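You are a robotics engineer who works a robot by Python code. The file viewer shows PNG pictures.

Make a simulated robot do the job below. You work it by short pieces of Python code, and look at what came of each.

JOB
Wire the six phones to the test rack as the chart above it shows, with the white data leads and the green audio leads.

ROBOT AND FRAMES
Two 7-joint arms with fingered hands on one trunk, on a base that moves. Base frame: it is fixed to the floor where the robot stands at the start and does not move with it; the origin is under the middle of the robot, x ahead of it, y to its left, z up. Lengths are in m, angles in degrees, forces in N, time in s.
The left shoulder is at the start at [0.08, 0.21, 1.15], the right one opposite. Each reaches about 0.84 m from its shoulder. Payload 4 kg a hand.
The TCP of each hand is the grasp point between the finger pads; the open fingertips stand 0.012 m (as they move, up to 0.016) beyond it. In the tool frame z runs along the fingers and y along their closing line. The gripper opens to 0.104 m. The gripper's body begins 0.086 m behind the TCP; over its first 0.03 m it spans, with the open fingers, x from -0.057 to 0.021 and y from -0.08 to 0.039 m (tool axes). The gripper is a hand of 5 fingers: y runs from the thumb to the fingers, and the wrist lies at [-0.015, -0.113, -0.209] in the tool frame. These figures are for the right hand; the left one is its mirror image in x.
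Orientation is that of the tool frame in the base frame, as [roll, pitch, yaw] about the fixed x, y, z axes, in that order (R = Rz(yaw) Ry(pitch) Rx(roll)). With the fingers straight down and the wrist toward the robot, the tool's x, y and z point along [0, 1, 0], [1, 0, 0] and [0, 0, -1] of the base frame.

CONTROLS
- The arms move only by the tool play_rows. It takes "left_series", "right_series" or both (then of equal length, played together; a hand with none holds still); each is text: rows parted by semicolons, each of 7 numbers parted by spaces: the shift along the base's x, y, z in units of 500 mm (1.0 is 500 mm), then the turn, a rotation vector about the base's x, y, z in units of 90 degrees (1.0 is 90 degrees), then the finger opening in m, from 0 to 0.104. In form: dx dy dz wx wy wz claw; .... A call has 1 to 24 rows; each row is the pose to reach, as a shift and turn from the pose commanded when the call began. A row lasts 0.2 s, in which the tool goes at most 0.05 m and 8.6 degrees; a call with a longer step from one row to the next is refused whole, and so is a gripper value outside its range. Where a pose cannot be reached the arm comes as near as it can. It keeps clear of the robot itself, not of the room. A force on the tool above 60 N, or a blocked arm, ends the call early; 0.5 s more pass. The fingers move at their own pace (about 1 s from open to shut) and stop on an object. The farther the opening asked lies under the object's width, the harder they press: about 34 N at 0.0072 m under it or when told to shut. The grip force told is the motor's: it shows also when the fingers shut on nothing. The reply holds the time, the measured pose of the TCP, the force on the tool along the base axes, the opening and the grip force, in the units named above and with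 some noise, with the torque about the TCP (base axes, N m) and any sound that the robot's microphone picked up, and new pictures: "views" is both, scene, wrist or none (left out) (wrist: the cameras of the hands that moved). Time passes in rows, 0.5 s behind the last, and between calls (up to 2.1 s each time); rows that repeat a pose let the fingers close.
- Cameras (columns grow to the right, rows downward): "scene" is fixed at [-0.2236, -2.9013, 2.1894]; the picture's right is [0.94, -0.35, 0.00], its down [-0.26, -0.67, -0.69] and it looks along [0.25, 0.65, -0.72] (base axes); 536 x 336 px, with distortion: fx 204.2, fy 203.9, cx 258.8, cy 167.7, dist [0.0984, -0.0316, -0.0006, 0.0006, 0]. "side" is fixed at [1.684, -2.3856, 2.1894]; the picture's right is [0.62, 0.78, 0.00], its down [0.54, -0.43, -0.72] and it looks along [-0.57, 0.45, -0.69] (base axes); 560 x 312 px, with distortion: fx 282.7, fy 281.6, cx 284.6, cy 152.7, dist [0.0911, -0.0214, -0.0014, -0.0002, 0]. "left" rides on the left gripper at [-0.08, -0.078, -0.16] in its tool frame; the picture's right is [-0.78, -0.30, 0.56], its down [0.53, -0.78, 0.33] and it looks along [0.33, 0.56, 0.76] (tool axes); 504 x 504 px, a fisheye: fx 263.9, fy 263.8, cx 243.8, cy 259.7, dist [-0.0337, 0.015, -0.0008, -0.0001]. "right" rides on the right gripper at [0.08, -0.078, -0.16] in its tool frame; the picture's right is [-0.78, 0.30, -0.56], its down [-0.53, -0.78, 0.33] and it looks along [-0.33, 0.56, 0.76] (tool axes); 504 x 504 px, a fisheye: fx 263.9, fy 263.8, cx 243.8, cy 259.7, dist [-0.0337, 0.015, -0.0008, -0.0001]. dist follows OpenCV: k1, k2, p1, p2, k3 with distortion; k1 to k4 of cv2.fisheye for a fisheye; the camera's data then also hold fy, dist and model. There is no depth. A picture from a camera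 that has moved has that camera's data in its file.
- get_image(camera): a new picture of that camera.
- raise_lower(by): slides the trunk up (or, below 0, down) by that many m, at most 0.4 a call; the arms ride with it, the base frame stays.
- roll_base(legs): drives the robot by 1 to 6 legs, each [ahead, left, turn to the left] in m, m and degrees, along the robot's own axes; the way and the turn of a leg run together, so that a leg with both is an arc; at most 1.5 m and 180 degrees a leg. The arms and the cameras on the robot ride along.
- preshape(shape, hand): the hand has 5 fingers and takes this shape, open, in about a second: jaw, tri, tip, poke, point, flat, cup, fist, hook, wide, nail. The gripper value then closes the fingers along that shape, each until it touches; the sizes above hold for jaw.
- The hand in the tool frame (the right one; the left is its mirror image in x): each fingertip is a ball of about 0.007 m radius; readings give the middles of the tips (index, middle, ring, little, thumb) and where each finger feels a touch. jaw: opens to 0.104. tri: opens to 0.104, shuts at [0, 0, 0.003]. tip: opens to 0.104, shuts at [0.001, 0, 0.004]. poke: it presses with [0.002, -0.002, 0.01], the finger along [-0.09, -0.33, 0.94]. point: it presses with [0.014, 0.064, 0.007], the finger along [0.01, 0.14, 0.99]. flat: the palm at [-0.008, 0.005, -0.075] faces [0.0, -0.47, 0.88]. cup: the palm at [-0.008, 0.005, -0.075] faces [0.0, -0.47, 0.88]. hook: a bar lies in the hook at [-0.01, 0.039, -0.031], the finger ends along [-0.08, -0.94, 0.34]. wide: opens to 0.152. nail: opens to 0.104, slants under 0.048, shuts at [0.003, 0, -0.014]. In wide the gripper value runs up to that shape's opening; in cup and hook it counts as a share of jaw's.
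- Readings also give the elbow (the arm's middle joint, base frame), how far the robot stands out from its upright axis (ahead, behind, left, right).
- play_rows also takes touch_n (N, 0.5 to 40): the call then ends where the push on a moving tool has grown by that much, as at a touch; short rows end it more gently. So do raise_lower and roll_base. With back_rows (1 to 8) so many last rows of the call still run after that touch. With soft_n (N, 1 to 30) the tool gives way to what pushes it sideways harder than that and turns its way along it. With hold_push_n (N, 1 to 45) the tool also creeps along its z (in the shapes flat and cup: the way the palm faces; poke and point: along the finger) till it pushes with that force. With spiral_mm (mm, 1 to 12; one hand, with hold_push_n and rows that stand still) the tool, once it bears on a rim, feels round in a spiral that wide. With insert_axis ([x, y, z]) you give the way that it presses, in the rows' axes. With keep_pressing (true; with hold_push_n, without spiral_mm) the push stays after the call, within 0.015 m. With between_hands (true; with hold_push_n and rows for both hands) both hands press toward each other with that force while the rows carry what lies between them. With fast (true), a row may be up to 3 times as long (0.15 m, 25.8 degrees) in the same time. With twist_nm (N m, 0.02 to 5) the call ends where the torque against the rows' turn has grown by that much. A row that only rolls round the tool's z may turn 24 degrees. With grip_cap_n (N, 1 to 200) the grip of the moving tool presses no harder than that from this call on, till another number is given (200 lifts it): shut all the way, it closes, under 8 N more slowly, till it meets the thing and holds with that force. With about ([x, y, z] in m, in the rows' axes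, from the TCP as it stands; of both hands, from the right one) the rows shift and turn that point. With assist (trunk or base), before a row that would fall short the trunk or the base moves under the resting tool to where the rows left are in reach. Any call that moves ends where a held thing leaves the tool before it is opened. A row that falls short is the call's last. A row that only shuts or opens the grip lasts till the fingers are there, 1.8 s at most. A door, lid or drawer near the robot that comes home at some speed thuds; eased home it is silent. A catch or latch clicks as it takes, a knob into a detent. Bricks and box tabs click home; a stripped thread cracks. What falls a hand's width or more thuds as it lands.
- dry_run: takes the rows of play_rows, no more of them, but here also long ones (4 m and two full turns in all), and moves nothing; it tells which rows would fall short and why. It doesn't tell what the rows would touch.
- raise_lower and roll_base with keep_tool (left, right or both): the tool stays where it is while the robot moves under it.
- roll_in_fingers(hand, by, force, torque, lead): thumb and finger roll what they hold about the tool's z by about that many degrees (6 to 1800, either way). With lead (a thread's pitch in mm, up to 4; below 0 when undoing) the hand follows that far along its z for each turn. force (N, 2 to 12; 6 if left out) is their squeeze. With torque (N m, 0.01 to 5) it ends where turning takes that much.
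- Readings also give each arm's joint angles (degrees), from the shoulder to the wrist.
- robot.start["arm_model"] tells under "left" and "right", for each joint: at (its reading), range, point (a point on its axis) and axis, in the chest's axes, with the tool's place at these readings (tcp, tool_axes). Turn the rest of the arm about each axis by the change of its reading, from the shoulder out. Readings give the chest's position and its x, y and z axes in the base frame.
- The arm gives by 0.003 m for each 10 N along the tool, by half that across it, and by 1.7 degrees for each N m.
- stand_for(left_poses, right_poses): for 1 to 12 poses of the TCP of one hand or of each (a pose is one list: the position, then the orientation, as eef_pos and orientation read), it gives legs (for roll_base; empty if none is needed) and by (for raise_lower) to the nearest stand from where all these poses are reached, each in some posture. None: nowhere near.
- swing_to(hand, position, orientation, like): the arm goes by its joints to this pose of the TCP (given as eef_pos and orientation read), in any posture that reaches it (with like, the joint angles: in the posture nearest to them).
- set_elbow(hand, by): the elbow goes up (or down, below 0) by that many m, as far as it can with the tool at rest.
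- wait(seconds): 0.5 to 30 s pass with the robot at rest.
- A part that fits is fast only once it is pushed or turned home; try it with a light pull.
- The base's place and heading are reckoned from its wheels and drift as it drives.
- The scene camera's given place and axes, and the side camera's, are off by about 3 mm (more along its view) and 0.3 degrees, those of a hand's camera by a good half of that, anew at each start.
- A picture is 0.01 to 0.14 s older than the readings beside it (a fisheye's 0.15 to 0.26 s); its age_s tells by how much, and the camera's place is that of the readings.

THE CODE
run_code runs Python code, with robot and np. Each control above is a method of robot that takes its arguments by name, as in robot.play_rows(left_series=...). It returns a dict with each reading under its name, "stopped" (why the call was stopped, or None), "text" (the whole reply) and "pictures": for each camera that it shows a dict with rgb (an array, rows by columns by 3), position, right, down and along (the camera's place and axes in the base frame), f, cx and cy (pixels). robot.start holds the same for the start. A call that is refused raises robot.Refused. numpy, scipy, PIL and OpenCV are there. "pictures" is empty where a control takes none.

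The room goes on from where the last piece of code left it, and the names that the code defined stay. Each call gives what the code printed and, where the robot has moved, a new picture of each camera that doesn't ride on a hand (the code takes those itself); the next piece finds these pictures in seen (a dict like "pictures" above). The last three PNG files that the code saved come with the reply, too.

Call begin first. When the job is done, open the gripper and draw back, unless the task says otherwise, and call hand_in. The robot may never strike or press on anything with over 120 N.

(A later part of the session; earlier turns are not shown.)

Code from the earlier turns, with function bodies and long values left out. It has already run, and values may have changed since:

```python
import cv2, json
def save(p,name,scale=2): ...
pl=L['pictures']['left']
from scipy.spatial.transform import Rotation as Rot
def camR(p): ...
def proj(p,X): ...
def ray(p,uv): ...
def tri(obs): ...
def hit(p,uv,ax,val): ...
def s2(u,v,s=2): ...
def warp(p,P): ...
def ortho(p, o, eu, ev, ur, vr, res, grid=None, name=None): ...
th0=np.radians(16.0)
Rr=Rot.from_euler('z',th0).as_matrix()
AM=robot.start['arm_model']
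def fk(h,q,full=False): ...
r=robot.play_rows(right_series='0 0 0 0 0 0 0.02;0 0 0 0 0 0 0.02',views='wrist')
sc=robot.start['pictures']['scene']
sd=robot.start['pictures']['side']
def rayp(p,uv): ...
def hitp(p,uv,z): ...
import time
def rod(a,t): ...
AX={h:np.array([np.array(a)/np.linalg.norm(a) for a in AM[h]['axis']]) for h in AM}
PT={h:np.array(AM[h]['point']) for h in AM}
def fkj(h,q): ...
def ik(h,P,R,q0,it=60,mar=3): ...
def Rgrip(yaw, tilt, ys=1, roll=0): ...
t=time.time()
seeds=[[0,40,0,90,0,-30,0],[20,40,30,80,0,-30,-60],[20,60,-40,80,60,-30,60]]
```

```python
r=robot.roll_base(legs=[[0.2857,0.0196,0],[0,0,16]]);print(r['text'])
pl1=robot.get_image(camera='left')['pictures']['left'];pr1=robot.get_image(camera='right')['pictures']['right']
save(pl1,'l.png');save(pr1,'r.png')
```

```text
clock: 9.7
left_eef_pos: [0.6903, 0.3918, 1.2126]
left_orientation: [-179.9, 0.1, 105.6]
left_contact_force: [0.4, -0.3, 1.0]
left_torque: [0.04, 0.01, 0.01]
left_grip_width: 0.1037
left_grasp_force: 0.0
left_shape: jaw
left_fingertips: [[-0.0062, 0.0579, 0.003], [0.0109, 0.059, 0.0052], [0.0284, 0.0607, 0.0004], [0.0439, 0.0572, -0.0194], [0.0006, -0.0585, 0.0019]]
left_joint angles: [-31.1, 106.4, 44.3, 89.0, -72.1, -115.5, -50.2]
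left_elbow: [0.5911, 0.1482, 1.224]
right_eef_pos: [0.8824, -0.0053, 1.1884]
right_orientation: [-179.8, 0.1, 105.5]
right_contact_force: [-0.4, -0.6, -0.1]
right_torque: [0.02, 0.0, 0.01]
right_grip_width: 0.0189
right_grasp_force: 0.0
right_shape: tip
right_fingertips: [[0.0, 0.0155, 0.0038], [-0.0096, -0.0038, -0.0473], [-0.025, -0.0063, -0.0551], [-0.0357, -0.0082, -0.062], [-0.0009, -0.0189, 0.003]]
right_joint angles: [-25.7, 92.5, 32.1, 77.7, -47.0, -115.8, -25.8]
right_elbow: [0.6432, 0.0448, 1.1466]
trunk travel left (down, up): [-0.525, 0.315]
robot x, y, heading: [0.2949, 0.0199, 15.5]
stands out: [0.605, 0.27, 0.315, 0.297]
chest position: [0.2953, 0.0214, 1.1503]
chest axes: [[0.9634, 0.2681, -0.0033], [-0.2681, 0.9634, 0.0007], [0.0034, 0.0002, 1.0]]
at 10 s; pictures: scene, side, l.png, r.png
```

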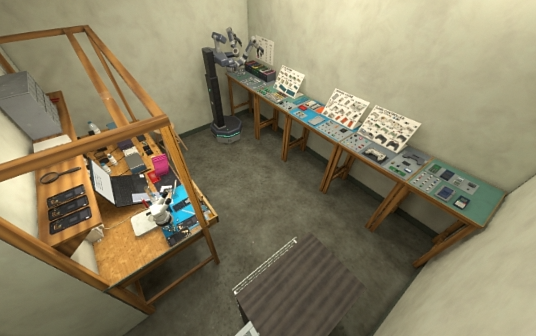

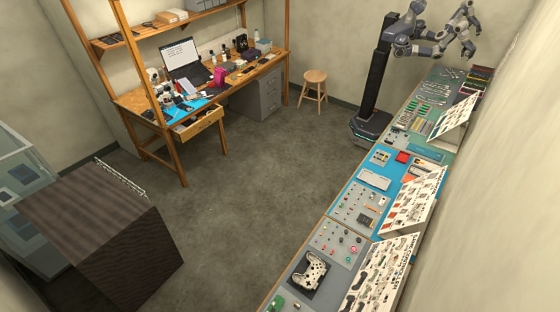

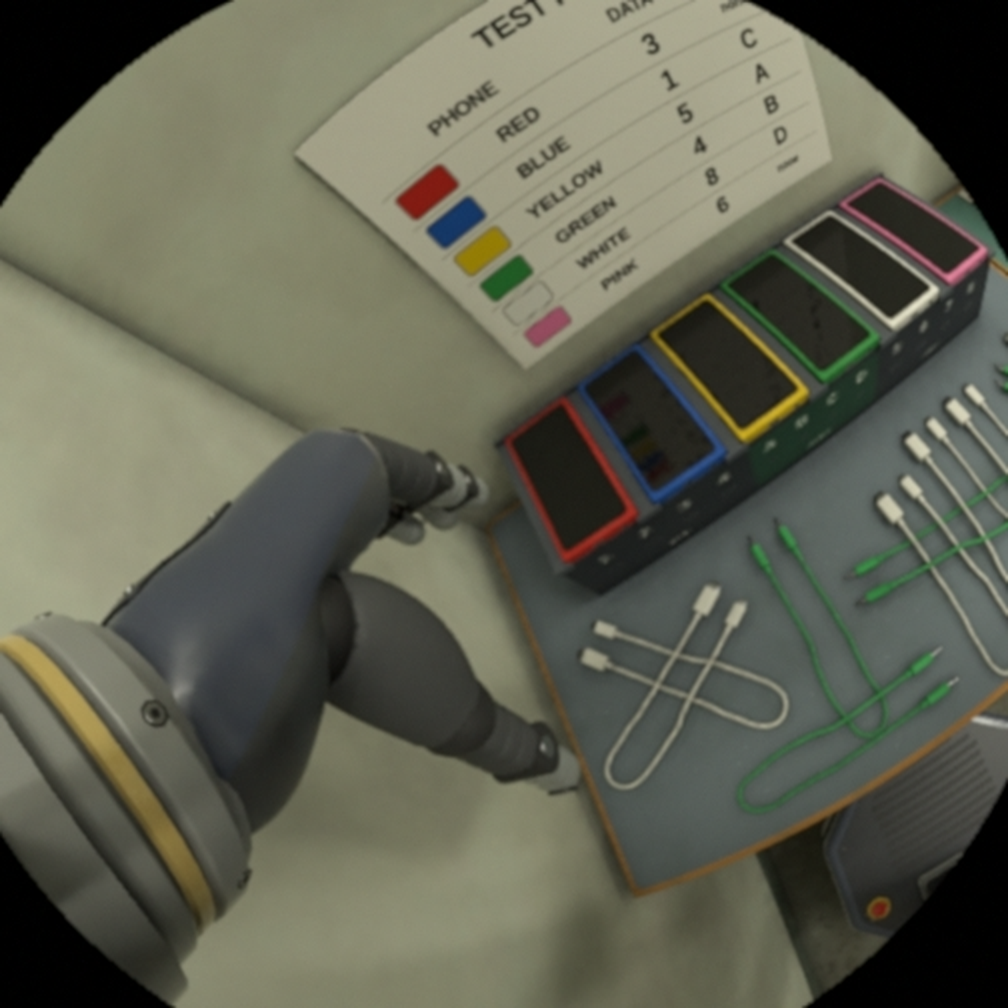

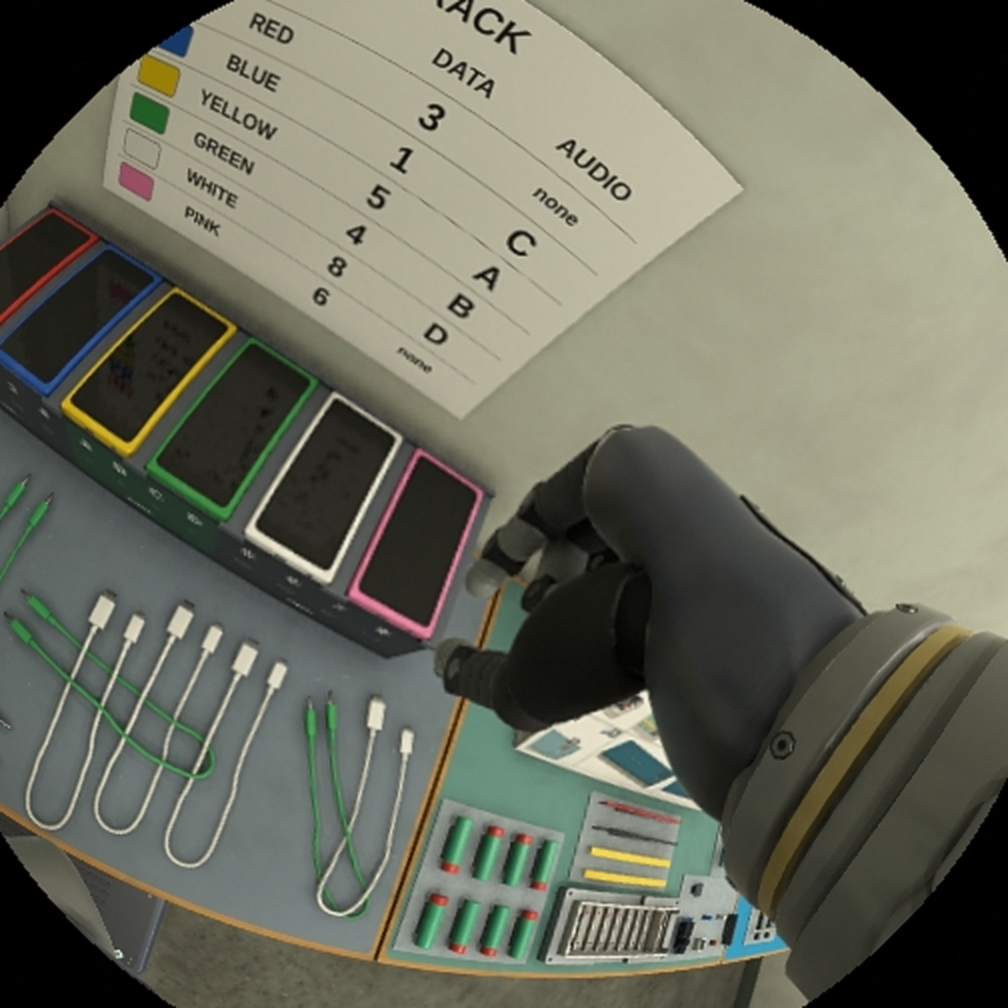

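```python
Or=np.zeros(3)
S=dict(r); GR={'left':0.104,'right':0.02}
def upd(r):
    global S
    if 'right_eef_pos' in r: S=dict(r)
    if r.get('stopped'): print('STOPPED:',r['stopped'])
    for l in r['text'].split('\n'):
        if any(w in l.lower() for w in ('sound','short','click','thud','heard','slid','spiral','touches')): print('  >',l)
    return r
def b2w(P): return Rr@np.asarray(P,float)+Or
def w2b(P): return (np.asarray(P,float)-Or)@Rr
def pose(h,s=None):
    s=s or S
    return w2b(s[h+'_eef_pos']), Rr.T@Rot.from_euler('xyz',s[h+'_orientation'],degrees=True).as_matrix()
def rowstr(dp,rv,g):
    dp=Rr@np.asarray(dp,float)/0.5;rv=Rr@np.asarray(rv,float)/(np.pi/2)
    return ' '.join('%.6f'%a for a in [*dp,*rv,g])
def rel(h,dp=(0,0,0),rv=(0,0,0),g=None,step=0.035,astep=6.5,hold=0,dry=False,**kw):
    dp=np.asarray(dp,float);rv=np.asarray(rv,float)
    if g is None: g=GR[h]
    n=max(1,int(np.ceil(max(np.linalg.norm(dp)/step,np.degrees(np.linalg.norm(rv))/astep))))
    if dry:
        n=min(n,24)
        return robot.dry_run(**{h+'_series':';'.join(rowstr(dp*(i+1)/n,rv*(i+1)/n,g) for i in range(n))})
    k=int(np.ceil((n+hold)/24));m=int(np.ceil(n/k))
    if m+hold>24: k+=1;m=int(np.ceil(n/k))
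    for j in range(k):
        rows=[rowstr(dp*(i+1)/m/k,rv*(i+1)/m/k,g) for i in range(m)]
        if j==k-1: rows+=[rows[-1]]*hold
        GR[h]=g
        r=upd(robot.play_rows(**{h+'_series':';'.join(rows)},**kw))
        if r['stopped']: break
    return r
def goto(h,P=None,R=None,**kw):
    p,r_=pose(h)
    dp=np.zeros(3) if P is None else np.asarray(P,float)-p
    rv=np.zeros(3) if R is None else Rot.from_matrix(R@r_.T).as_rotvec()
    r=rel(h,dp,rv,**kw)
    if not kw.get('dry') and not r['stopped'] and P is not None:
        e=pose(h)[0]-P
        if np.linalg.norm(e)>0.004: print('goto err',e)
    return r
def swing(h,P,R,like=None):
    kw={} if like is None else {'like':[float(a) for a in like]}
    return upd(robot.swing_to(hand=h,position=b2w(P).tolist(),orientation=Rot.from_matrix(Rr@R).as_euler('xyz',degrees=True).tolist(),**kw))
def tob(p):
    q=dict(p);q['position']=w2b(p['position'])
    for k in('right','down','along'): q[k]=Rr.T@np.array(p[k])
    return q
def pic(c):
    p=tob(robot.get_image(camera=c)['pictures'][c]);p['cam']=c;return p
def chest():
    return w2b(S['chest position']),Rr.T@np.array(S['chest axes']).T
def info(h):
    p,R=pose(h);print(h,'p',p,'z',R[:,2].round(3),'y',R[:,1].round(3),'q',S[h+'_joint angles'],'elb',w2b(S[h+'_elbow']).round(2),'F',(Rr.T@np.array(S.get(h+'_mean force',S[h+'_contact_force']))).round(1),'w',S[h+'_grip_width'],'gf',S[h+'_grasp_force'])
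def ikb(h,P,R,q0=None,**kw):
    c,C=chest();q,e,m,pts=ik(h,C.T@(np.asarray(P)-c),C.T@R,S[h+'_joint angles'] if q0 is None else q0,**kw);return q,e,m,pts@C.T+c
upd(robot.raise_lower(by=0.15));print(chest());info('left');info('right')
print(ikb('right',[0.74,-0.2,1.10],Rgrip(0,45,1),[30,40,-40,80,80,-50,-120]))
print(ikb('left',[0.72,0.08,1.15],Rgrip(-20,45,-1),[30,40,-40,80,80,-50,-120]))
print(goto('right',[0.74,-0.2,1.15],Rgrip(0,45,1),dry=True)['text'])
print(goto('left',[0.72,0.08,1.2],Rgrip(-20,45,-1),dry=True)['text'])
```

```text
(array([ 0.2902, -0.0607,  1.3026]), array([[ 1.    ,  0.0079,  0.0032],
       [-0.0079,  1.    ,  0.    ],
       [-0.0032,  0.    ,  1.    ]]))
left p [0.7717 0.1855 1.3616] z [-0.002 -0.002 -1.   ] y [ 1.    -0.007 -0.002] q [-31.2, 105.9, 44.4, 89.5, -71.9, -115.5, -50.4] elb [ 0.61 -0.01  1.37] F [ 0.3 -0.2  1. ] w 0.1037 gf 0.0
right p [ 0.8461 -0.2474  1.338 ] z [-0.002 -0.002 -1.   ] y [ 1.    -0.007 -0.002] q [-25.8, 91.9, 32.1, 78.2, -46.7, -115.8, -25.8] elb [ 0.63 -0.13  1.3 ] F [ 0.7 -0.4 -0.4] w 0.0189 gf 0.1
(array([ 63.1696,  32.8128, -63.6465, 124.2354,  58.2624, -78.895 , -74.4566]), np.float64(2.089933146018644e-16), np.float64(22.76459150230339), array([[ 0.365 , -0.2714,  1.3727],
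       [ 0.3649, -0.2715,  1.3027],
       [ 0.3867, -0.3152,  1.2271],
       [ 0.4178, -0.4185,  1.0459],
       [ 0.4669, -0.3799,  1.1215],
       [ 0.6026, -0.3134,  1.2586],
       [ 0.6421, -0.2713,  1.219 ]]))
(array([ 67.8221,  54.1636, -62.2942, 117.941 ,  92.783 , -78.4632, -85.9923]), np.float64(4.0459135724078093e-16), np.float64(29.059037132099874), array([[0.3683, 0.1485, 1.3728],
       [0.3683, 0.1486, 1.3028],
       [0.3963, 0.2159, 1.2501],
       [0.4434, 0.3748, 1.1195],
       [0.4933, 0.3212, 1.1846],
       [0.6298, 0.2336, 1.3085],
       [0.6525, 0.1804, 1.269 ]]))
right hand would fall short: row 15, 16 (row 15: the arm would meet the other arm; short by 0.012 m and 5.0 degrees; another posture of the arm reaches the last pose; with assist the robot looks for a place from which the rows are in reach)
right fingertips at the last pose, as now bent (base frame): [[0.765, 0.027, 1.148], [0.742, 0.0, 1.19], [0.748, -0.002, 1.207], [0.751, -0.002, 1.22], [0.774, -0.006, 1.149]]
left hand would fall short: row 6, 7, 8, 9, 10, 11, 12, 13, 14, 15, 16, 17, 18 (row 6: the arm would meet the robot's body; short by 0.003 m and 2.0 degrees; another posture of the arm reaches the last pose; with assist the robot looks for a place from which the rows are in reach)
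left fingertips at the last pose, as now bent (base frame): [[0.662, 0.218, 1.195], [0.675, 0.216, 1.206], [0.684, 0.214, 1.221], [0.682, 0.218, 1.245], [0.674, 0.334, 1.2]]
at 12 s; pictures: scene, side
```

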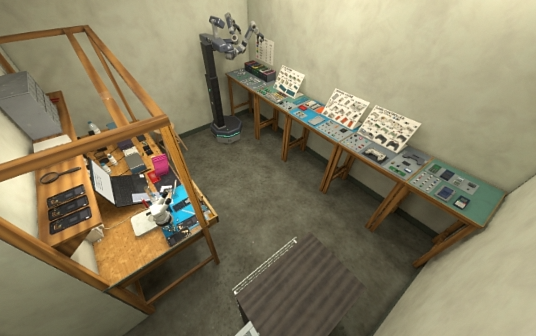

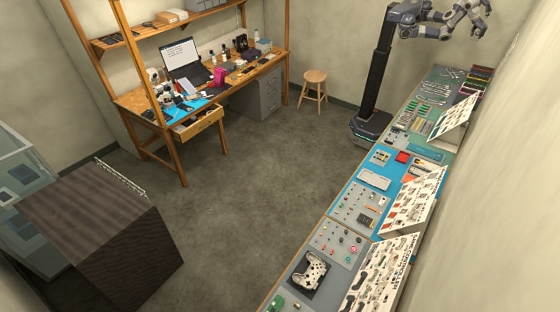

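```python
def fkb(h,q):
    c,C=chest();P,R,J,pts=fkj(h,q);return C@P+c,C@R,pts@C.T+c
def hull(h,q):
    P,R,pts=fkb(h,q);sx=1 if h=='right' else -1
    hp=np.array([[x*sx,y,z] for x in(-0.058,0.024) for y in(-0.068,0.074) for z in(-0.129,0.011)]+[[0.1*sx,-0.09,-0.18]])@R.T+P
    return pts[3:],hp
def pathchk(h,q1,q0=None):
    q0=np.array(S[h+'_joint angles'] if q0 is None else q0,float);A=[];B=[];T=[]
    for t in np.linspace(0,1,21):
        q=q0+(np.array(q1)-q0)*t;a,b=hull(h,q);A.append(a);B.append(b);T.append(fkb(h,q)[0])
    A=np.vstack(A);B=np.vstack(B);T=np.array(T)
    dev=np.linalg.norm(T-(T[0]+np.linspace(0,1,21)[:,None]*(T[-1]-T[0])),axis=1).max()
    print(h,'arm',A.min(0).round(2),A.max(0).round(2),'hand',B.min(0).round(2),B.max(0).round(2),'end',T[-1].round(3),'dev',round(dev,2))
for q in ([-10,20,0,110,0,-60,0],[-10,20,0,110,0,-60,-50],[-15,30,10,110,-20,-80,-50]):
    pathchk('left',q);print(fkb('left',q)[1].round(2))
q,e,m,pts=ikb('right',[0.76,-0.2,1.15],Rgrip(0,45,1),[30,40,-40,80,80,-50,-120]);print(q);pathchk('right',q)
```

```text
left arm [ 0.45 -0.02  1.01] [0.77 0.2  1.57] hand [ 0.68 -0.03  1.06] [0.98 0.28 1.54] end [0.867 0.041 1.109] dev 0.12
[[ 0.18  0.82  0.54]
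 [ 0.98 -0.15 -0.1 ]
 [ 0.    0.54 -0.84]]
left arm [ 0.45 -0.02  1.01] [0.77 0.2  1.57] hand [ 0.66 -0.04  1.07] [0.98 0.29 1.54] end [0.873 0.073 1.11 ] dev 0.12
[[ 0.37  0.62  0.69]
 [ 0.58 -0.74  0.34]
 [ 0.72  0.28 -0.64]]
left arm [ 0.5  -0.02  1.03] [0.75 0.2  1.57] hand [0.67 0.04 1.1 ] [0.95 0.29 1.54] end [0.855 0.174 1.13 ] dev 0.07
[[ 0.3   0.86  0.41]
 [ 0.59 -0.5   0.63]
 [ 0.75  0.06 -0.66]]
[ 58.8184  52.0706 -61.7325 120.9206  68.0524 -74.0124 -62.5399]
right arm [ 0.47 -0.48  1.11] [ 0.77 -0.13  1.55] hand [ 0.56 -0.42  1.13] [ 0.96 -0.13  1.56] end [ 0.76 -0.2   1.15] dev 0.2
at 12 s; pictures: none, as the robot has not moved
```

```python
qL=[-5,10,0,128,0,-35,0];pathchk('left',qL)
P,R,_=fkb('left',qL)
swing('left',P,R,qL);info('left')
q,e,m,pts=ikb('right',[0.78,-0.25,1.15],Rgrip(0,45,1),[30,40,-40,80,80,-50,-120]);print(q);pathchk('right',q)
swing('right',[0.78,-0.25,1.15],Rgrip(0,45,1),q);info('right')
pl2=pic('left');pr2=pic('right');save(pl2,'l.png');save(pr2,'r.png')
```

```text
left arm [ 0.4  -0.02  1.  ] [0.73 0.2  1.57] hand [0.61 0.01 1.19] [0.94 0.33 1.54] end [0.82  0.09  1.259] dev 0.14
Traceback (most recent call last):
  File "code10", line 4, in <module>
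    swing('left',P,R,qL);info('left')
    ~~~~~^^^^^^^^^^^^^^^
  File "code8", line 46, in swing
    return upd(robot.swing_to(hand=h,position=b2w(P).tolist(),orientation=Rot.from_matrix(Rr@R).as_euler('xyz',degrees=True).tolist(),**kw))
               ~~~~~~~~~~~~~~^^^^^^^^^^^^^^^^^^^^^^^^^^^^^^^^^^^^^^^^^^^^^^^^^^^^^^^^^^^^^^^^^^^^^^^^^^^^^^^^^^^^^^^^^^^^^^^^^^^^^^^^^^^^^^
Refused: it found no way there; nothing moved
at 12 s; pictures: scene, side
```

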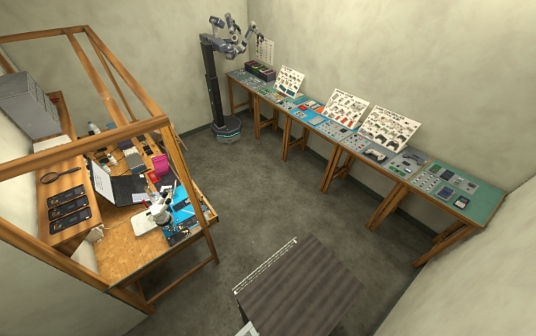

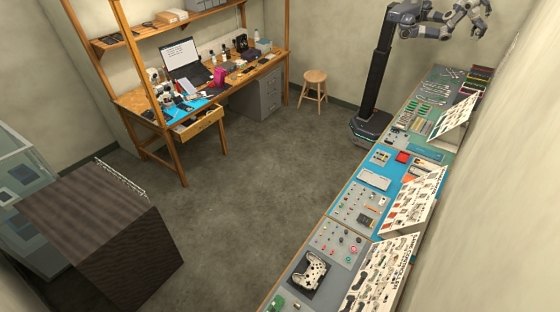

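```python
def swingq(h,q1,n=1):
    q0=np.array(S[h+'_joint angles'],float)
    for i in range(n):
        q=q0+(np.array(q1)-q0)*(i+1)/n;P,R,_=fkb(h,q);r=swing(h,P,R,q)
        if r['stopped']: break
    info(h);return r
qL=[-12,12,0,128,0,-35,0];pathchk('left',qL)
swingq('left',qL,4)
```

```text
left arm [ 0.41 -0.02  1.01] [0.73 0.2  1.57] hand [ 0.59 -0.02  1.21] [0.95 0.31 1.54] end [0.811 0.035 1.275] dev 0.14
Traceback (most recent call last):
  File "code11", line 9, in <module>
    swingq('left',qL,4)
    ~~~~~~^^^^^^^^^^^^^
  File "code11", line 5, in swingq
    q=q0+(np.array(q1)-q0)*(i+1)/n;P,R,_=fkb(h,q);r=swing(h,P,R,q)
                                                    ~~~~~^^^^^^^^^
  File "code8", line 46, in swing
    return upd(robot.swing_to(hand=h,position=b2w(P).tolist(),orientation=Rot.from_matrix(Rr@R).as_euler('xyz',degrees=True).tolist(),**kw))
               ~~~~~~~~~~~~~~^^^^^^^^^^^^^^^^^^^^^^^^^^^^^^^^^^^^^^^^^^^^^^^^^^^^^^^^^^^^^^^^^^^^^^^^^^^^^^^^^^^^^^^^^^^^^^^^^^^^^^^^^^^^^^
Refused: it found no way there; nothing moved
at 12 s; pictures: scene, side
```

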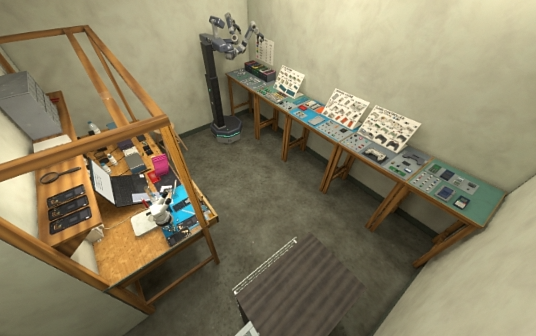

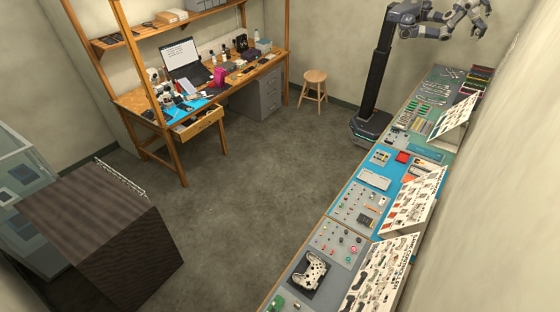

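```python
rv=np.radians([0,-35,0])
print(rel('right',[0,-0.06,-0.03],rv,dry=True)['text']);print(rel('left',[0.05,-0.02,-0.03],rv,dry=True)['text'])
rel('right',[0,-0.06,-0.03],rv);info('right')
rel('left',[0.05,-0.02,-0.03],rv);info('left')
```

```text
every row is in reach
right fingertips at the last pose, as now bent (base frame): [[0.913, -0.059, 1.315], [0.871, -0.08, 1.345], [0.869, -0.097, 1.35], [0.867, -0.109, 1.355], [0.885, -0.066, 1.296]]
left hand would fall short: row 4, 5, 6 (row 4: the arm would meet the other arm; short by 0.009 m and 5.0 degrees; another posture of the arm reaches the last pose; with assist the robot looks for a place from which the rows are in reach)
left fingertips at the last pose, as now bent (base frame): [[0.792, 0.393, 1.364], [0.789, 0.41, 1.363], [0.783, 0.426, 1.367], [0.766, 0.437, 1.381], [0.697, 0.373, 1.297]]
right p [ 0.8459 -0.3068  1.3087] z [ 0.571 -0.003 -0.821] y [ 0.821 -0.004  0.571] q [-34.1, 76.9, 50.1, 113.6, -25.7, -92.0, -46.5] elb [ 0.6  -0.1   1.22] F [-0.5  0.2 -0.4] w 0.019 gf 0.1
  > left hand out of reach, approached as far as the arm can: row 5 (row 5: the arm would meet the other arm; short by 0.004 m and 3.0 degrees)
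left p [0.8085 0.1713 1.3402] z [ 0.446 -0.004 -0.895] y [ 0.895 -0.008  0.446] q [-44.2, 98.7, 52.1, 111.7, -53.9, -93.3, -57.3] elb [ 0.57 -0.07  1.33] F [-1.1  0.4  0.2] w 0.1037 gf 0.1
at 16 s; pictures: scene, side
```

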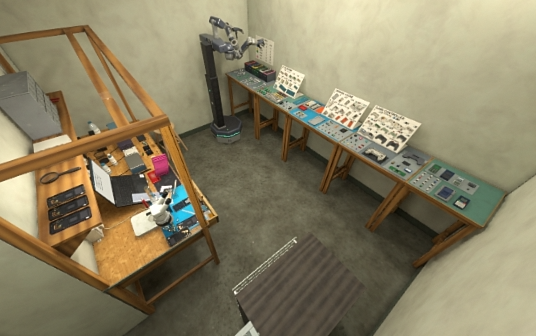

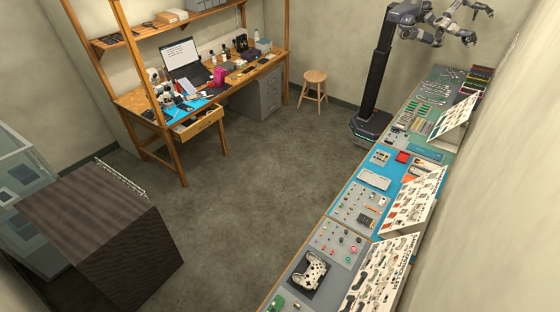

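```python
upd(robot.set_elbow(hand='right',by=-0.15));info('right')
upd(robot.set_elbow(hand='left',by=-0.25));info('left')
```

```text
right p [ 0.8461 -0.3099  1.3086] z [ 0.572  0.002 -0.82 ] y [ 0.82  -0.01   0.572] q [-1.0, 57.5, 12.3, 113.7, 2.2, -99.3, -10.9] elb [ 0.61 -0.26  1.12] F [0.2 0.5 0. ] w 0.019 gf 0.1
left p [0.8084 0.1701 1.34  ] z [ 0.448 -0.    -0.894] y [ 0.894 -0.008  0.448] q [-19.3, 76.7, 27.9, 112.0, -24.3, -114.3, -31.2] elb [0.63 0.04 1.22] F [-0.6 -0.6 -0.7] w 0.1037 gf 0.1
at 19 s; pictures: scene, side
```

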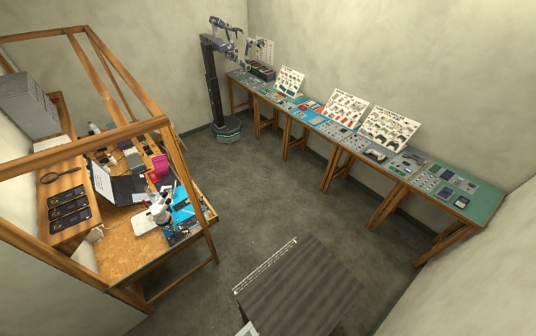

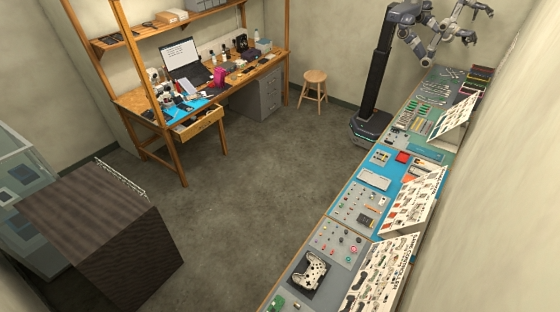

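```python
qL=[-10,15,0,128,0,-40,0];pathchk('left',qL)
try: swingq('left',qL,2)
except robot.Refused as e: print('L',e)
q,e,m,pts=ikb('right',[0.78,-0.25,1.15],Rgrip(0,45,1),[30,40,-40,80,80,-50,-120]);print(q);pathchk('right',q)
try: swing('right',[0.78,-0.25,1.15],Rgrip(0,45,1),q);info('right')
except robot.Refused as e: print('R',e)
pl2=pic('left');pr2=pic('right');save(pl2,'l.png');save(pr2,'r.png')
```

```text
left arm [0.43 0.04 1.01] [0.69 0.19 1.48] hand [ 0.6  -0.01  1.21] [0.92 0.24 1.49] end [0.818 0.051 1.277] dev 0.06
L it found no way there; nothing moved
[ 63.4411  52.8543 -58.2172 114.01    76.135  -75.2979 -73.5148]
right arm [ 0.45 -0.49  1.11] [ 0.7  -0.27  1.42] hand [ 0.58 -0.38  1.13] [ 0.92 -0.16  1.48] end [ 0.78 -0.25  1.15] dev 0.06
right p [ 0.7798 -0.251   1.1512] z [ 0.707  0.003 -0.707] y [-0.002  1.     0.002] q [70.9, 67.2, -71.3, 114.4, 85.6, -60.5, -70.3] elb [ 0.43 -0.54  1.18] F [-0.2 -0.1 -0.9] w 0.019 gf 0.1
at 22 s; pictures: scene, side, l.png, r.png
```

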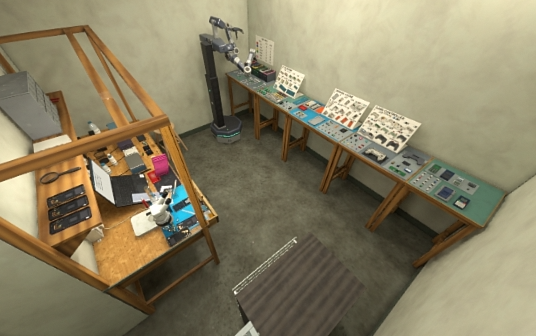

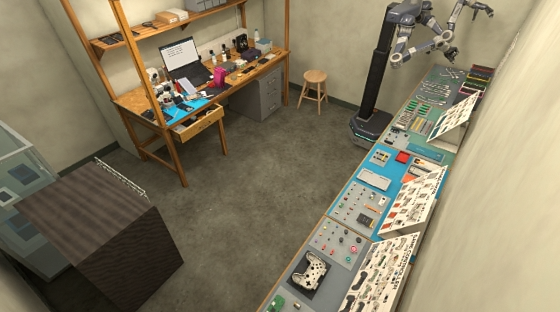

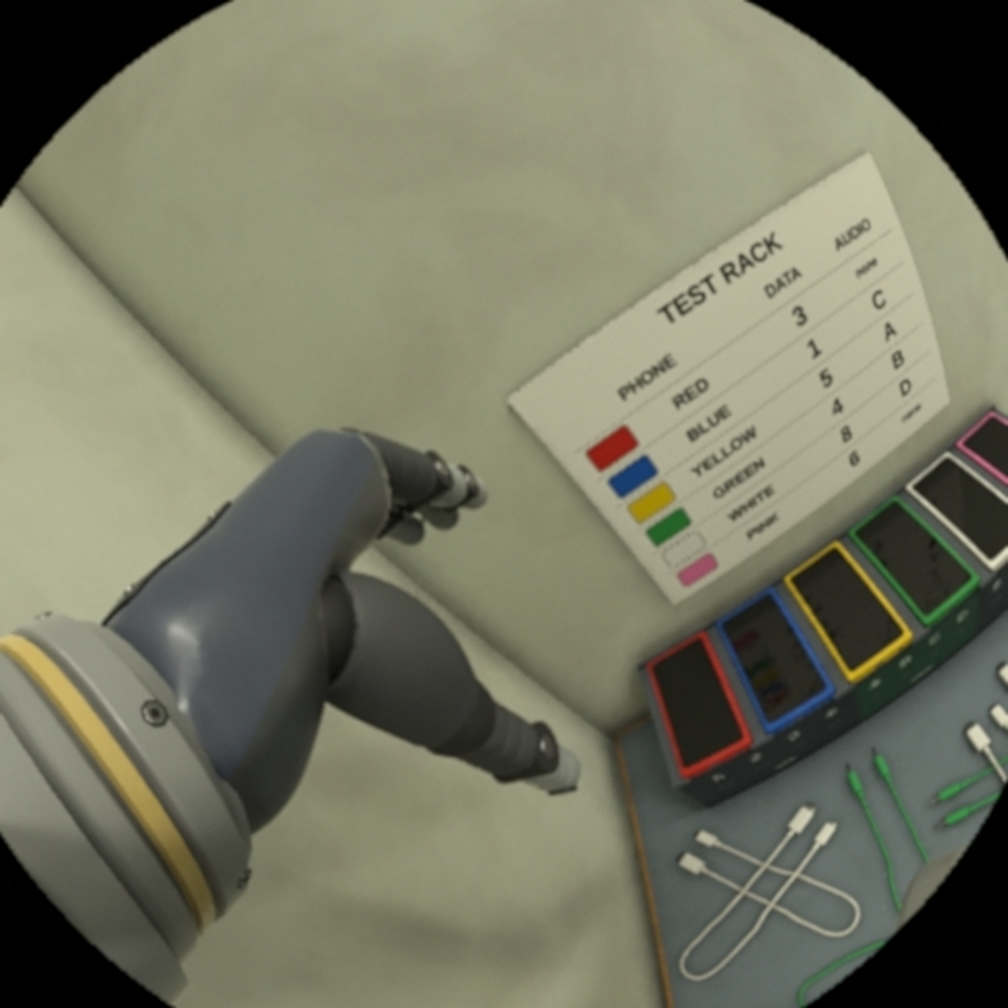

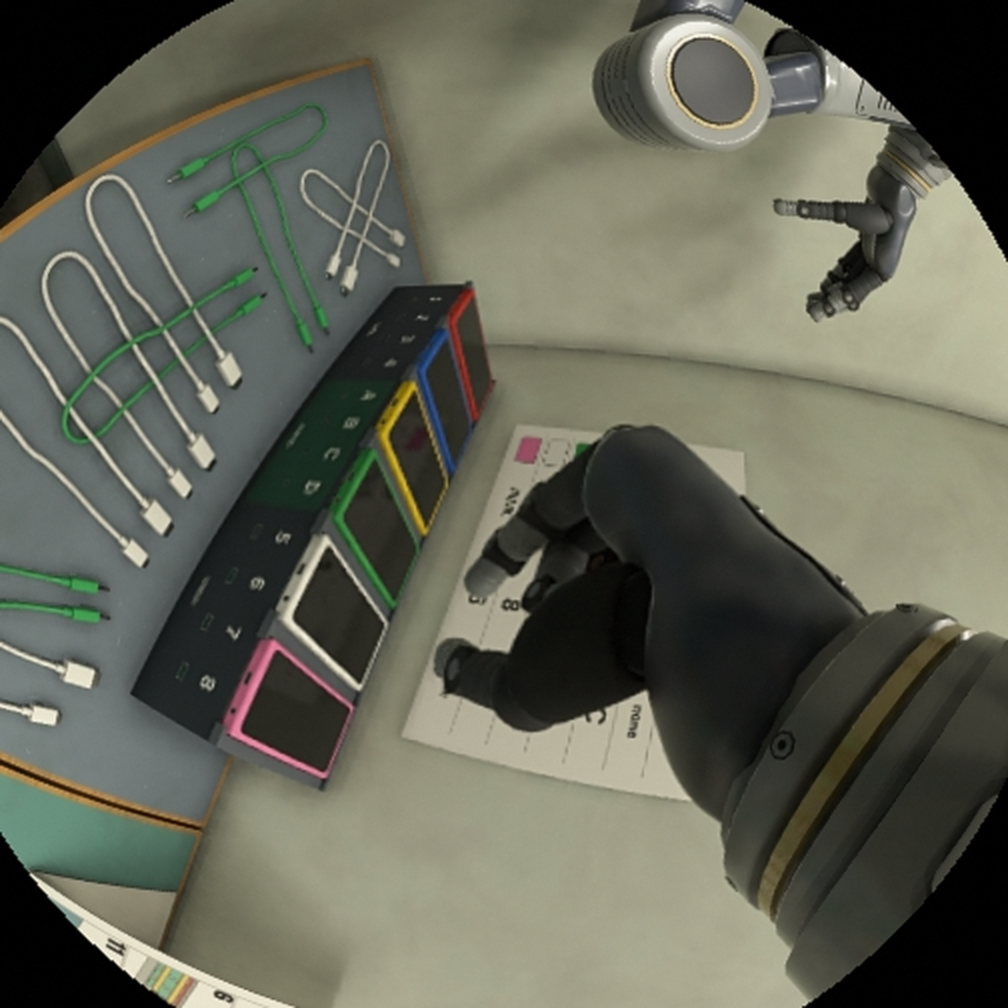

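```python
CAMO={'right':np.array([0.08,-0.078,-0.16]),'left':np.array([-0.08,-0.078,-0.16])}
def campose(h,cam,R): return np.array(cam)-R@CAMO[h]
def shot(c,w=0.6):
    r=upd(robot.wait(seconds=w));p=pic(c);p['tool']=pose(c);p['q']=S[c+'_joint angles'];return p
def face(p,u0,vr,zr,res,name=None,gain=1,grid=None,gamma=1):
    q=dict(p);q['rgb']=np.clip(255*((p['rgb']/255.)*gain)**gamma,0,255).astype(np.uint8)
    return ortho(q,[u0,0,0],[0,1,0],[0,0,1],vr,zr,res,grid,name)
def top(p,z0,vr,ur,res,name=None,grid=None,gain=1):
    q=dict(p);q['rgb']=np.clip(p['rgb']*float(gain),0,255).astype(np.uint8)
    return ortho(q,[0,0,z0],[0,1,0],[1,0,0],vr,ur,res,grid,name)
R=Rgrip(-10,72,1);P=campose('right',[0.76,-0.29,1.01],R);print(P)
print(goto('right',P,R,dry=True)['text'])
goto('right',P,R);info('right')
scan=[shot('right')];save(scan[-1],'r.png')
face(scan[-1],0.897,(-0.1,-0.35),(1.0,0.85),0.00025,'a.png',gain=1.5,gamma=0.7,grid=0.02)
```

```text
[ 0.9477 -0.2439  1.0366]
every row is in reach
right fingertips at the last pose, as now bent (base frame): [[0.98, 0.044, 1.034], [0.937, 0.02, 1.058], [0.935, 0.016, 1.076], [0.931, 0.015, 1.089], [0.983, 0.01, 1.034]]
right p [ 0.9481 -0.2407  1.0376] z [ 0.936 -0.166 -0.311] y [ 0.173  0.985 -0.004] q [55.0, 46.5, -81.9, 84.8, 56.4, -16.9, -90.0] elb [ 0.47 -0.46  1.09] F [-0.3 -0.2  0.1] w 0.019 gf 0.2
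at 24 s; pictures: scene, side, r.png, a.png
```

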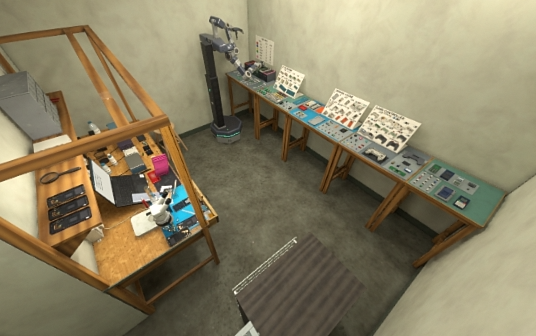

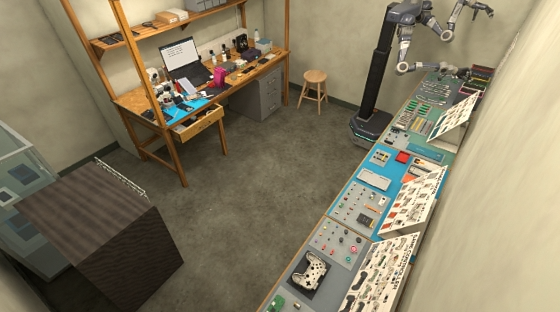

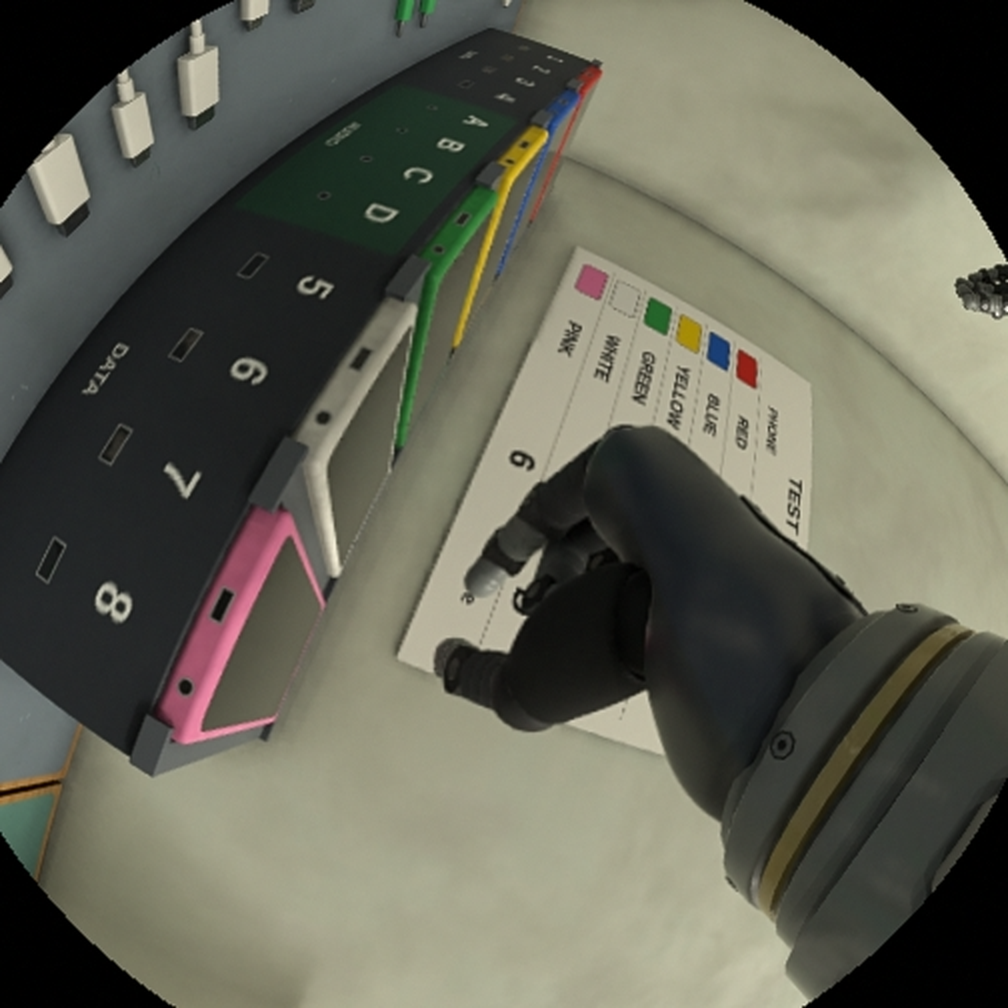

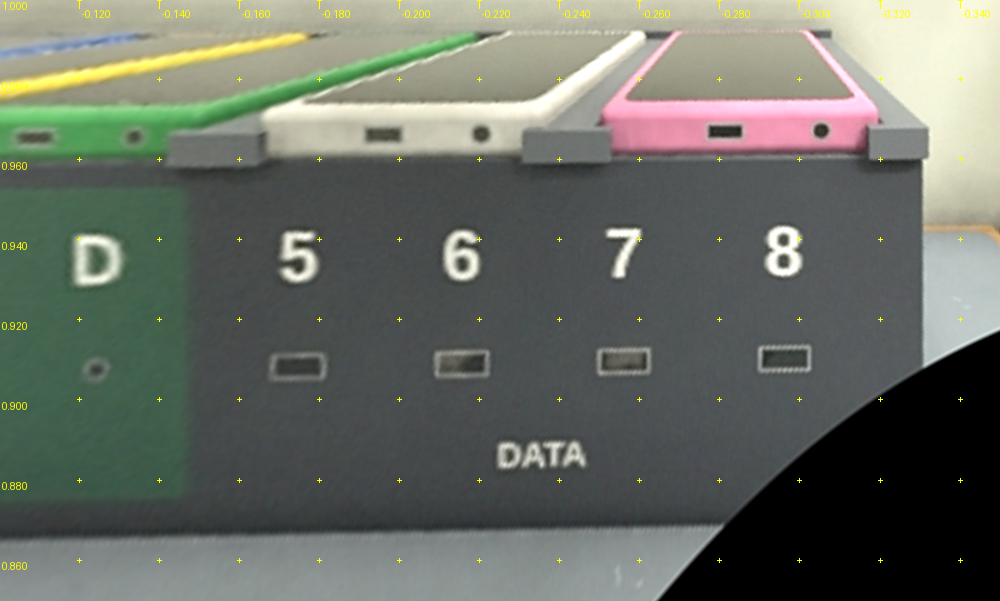

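```python
rel('left',[0.0,-0.03,0.02],np.radians([0,-30,0]));info('left')
upd(robot.set_elbow(hand='left',by=-0.25));info('left')
```

```text
left p [0.8075 0.1421 1.3611] z [ 0.835 -0.001 -0.55 ] y [ 0.55  -0.005  0.835] q [-30.5, 55.2, 34.7, 130.1, -6.3, -82.3, -27.9] elb [0.56 0.02 1.12] F [ 0.8 -0.6 -0.6] w 0.1037 gf 0.1
left p [0.809  0.1431 1.3605] z [ 0.834 -0.    -0.552] y [ 0.552 -0.006  0.834] q [-4.1, 47.5, 7.5, 130.0, 1.1, -83.7, -5.9] elb [0.57 0.13 1.08] F [0.1 0.7 0.8] w 0.1037 gf 0.0
at 28 s; pictures: scene, side
```

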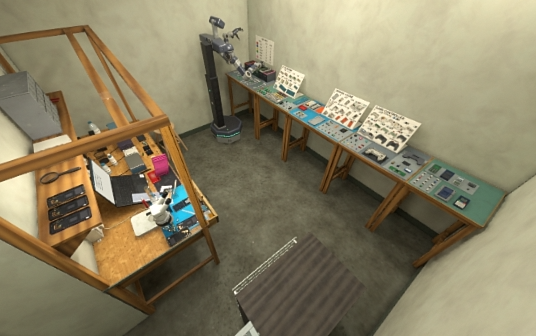

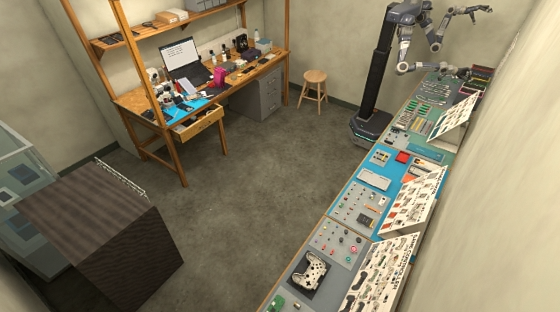

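```python
qL=[-3,5,0,138,0,-25,0];pathchk('left',qL)
try: swingq('left',qL,2)
except robot.Refused as e: print('L',e);info('left')
for cv_,yaw in [(-0.2,-10),(-0.11,-10),(-0.03,0),(0.04,10)]:
    R=Rgrip(yaw,70,1);P=campose('right',[0.76,cv_,1.015],R)
    d=goto('right',P,R,dry=True)['text'].split('\n')[0];print(P,d)
    if 'every' not in d: break
    goto('right',P,R);scan.append(shot('right'));info('right')
save(scan[-1],'r.png')
face(scan[2],0.897,(0.08,-0.17),(1.0,0.85),0.00025,'a.png',gain=1.5,gamma=0.7,grid=0.02)
face(scan[-1],0.897,(0.26,0.0),(1.0,0.85),0.00025,'b.png',gain=1.5,gamma=0.7,grid=0.02)
```

```text
left arm [0.37 0.13 1.  ] [0.64 0.16 1.39] hand [0.56 0.02 1.26] [0.85 0.2  1.5 ] end [0.758 0.109 1.332] dev 0.02
L it found no way there; nothing moved
left p [0.7983 0.1299 1.342 ] z [ 0.934  0.004 -0.357] y [ 0.357 -0.019  0.934] q [-67.8, 95.0, 88.0, 135.0, 13.3, -68.8, -99.9] elb [ 0.46 -0.14  1.33] F [-0.2 -0.6  0.5] w 0.1037 gf 0.1
[ 0.9486 -0.154   1.0355] every row is in reach
right p [ 0.95   -0.1557  1.0357] z [ 0.925 -0.165 -0.344] y [0.178 0.984 0.007] q [36.2, 36.3, -65.1, 84.8, 30.0, -25.7, -74.2] elb [ 0.49 -0.39  1.05] F [-0.2  0.3  0. ] w 0.019 gf 0.1
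[ 0.9486 -0.064   1.0355] every row is in reach
right p [ 0.9474 -0.0631  1.033 ] z [ 0.926 -0.168 -0.339] y [ 0.176  0.984 -0.005] q [13.7, 33.7, -51.7, 80.1, 7.2, -28.6, -58.4] elb [ 0.51 -0.32  1.04] F [0.2 0.1 0.1] w 0.019 gf 0.1
[0.9377 0.048  1.0355] every row is in reach
right p [0.9377 0.0471 1.0358] z [ 0.94   0.003 -0.342] y [-0.003  1.     0.001] q [1.5, 41.6, -53.3, 70.7, 11.4, -24.7, -56.1] elb [ 0.56 -0.29  1.07] F [ 0.1  0.1 -0.1] w 0.019 gf 0.0
[0.9215 0.1477 1.0355] every row is in reach
right p [0.9197 0.1473 1.0361] z [ 0.925  0.164 -0.344] y [-0.173  0.985  0.004] q [-9.9, 50.4, -57.2, 58.4, 19.7, -18.1, -56.2] elb [ 0.59 -0.25  1.1 ] F [-0.2  0.2 -0.2] w 0.019 gf 0.1
at 38 s; pictures: scene, side, r.png, a.png, b.png
```

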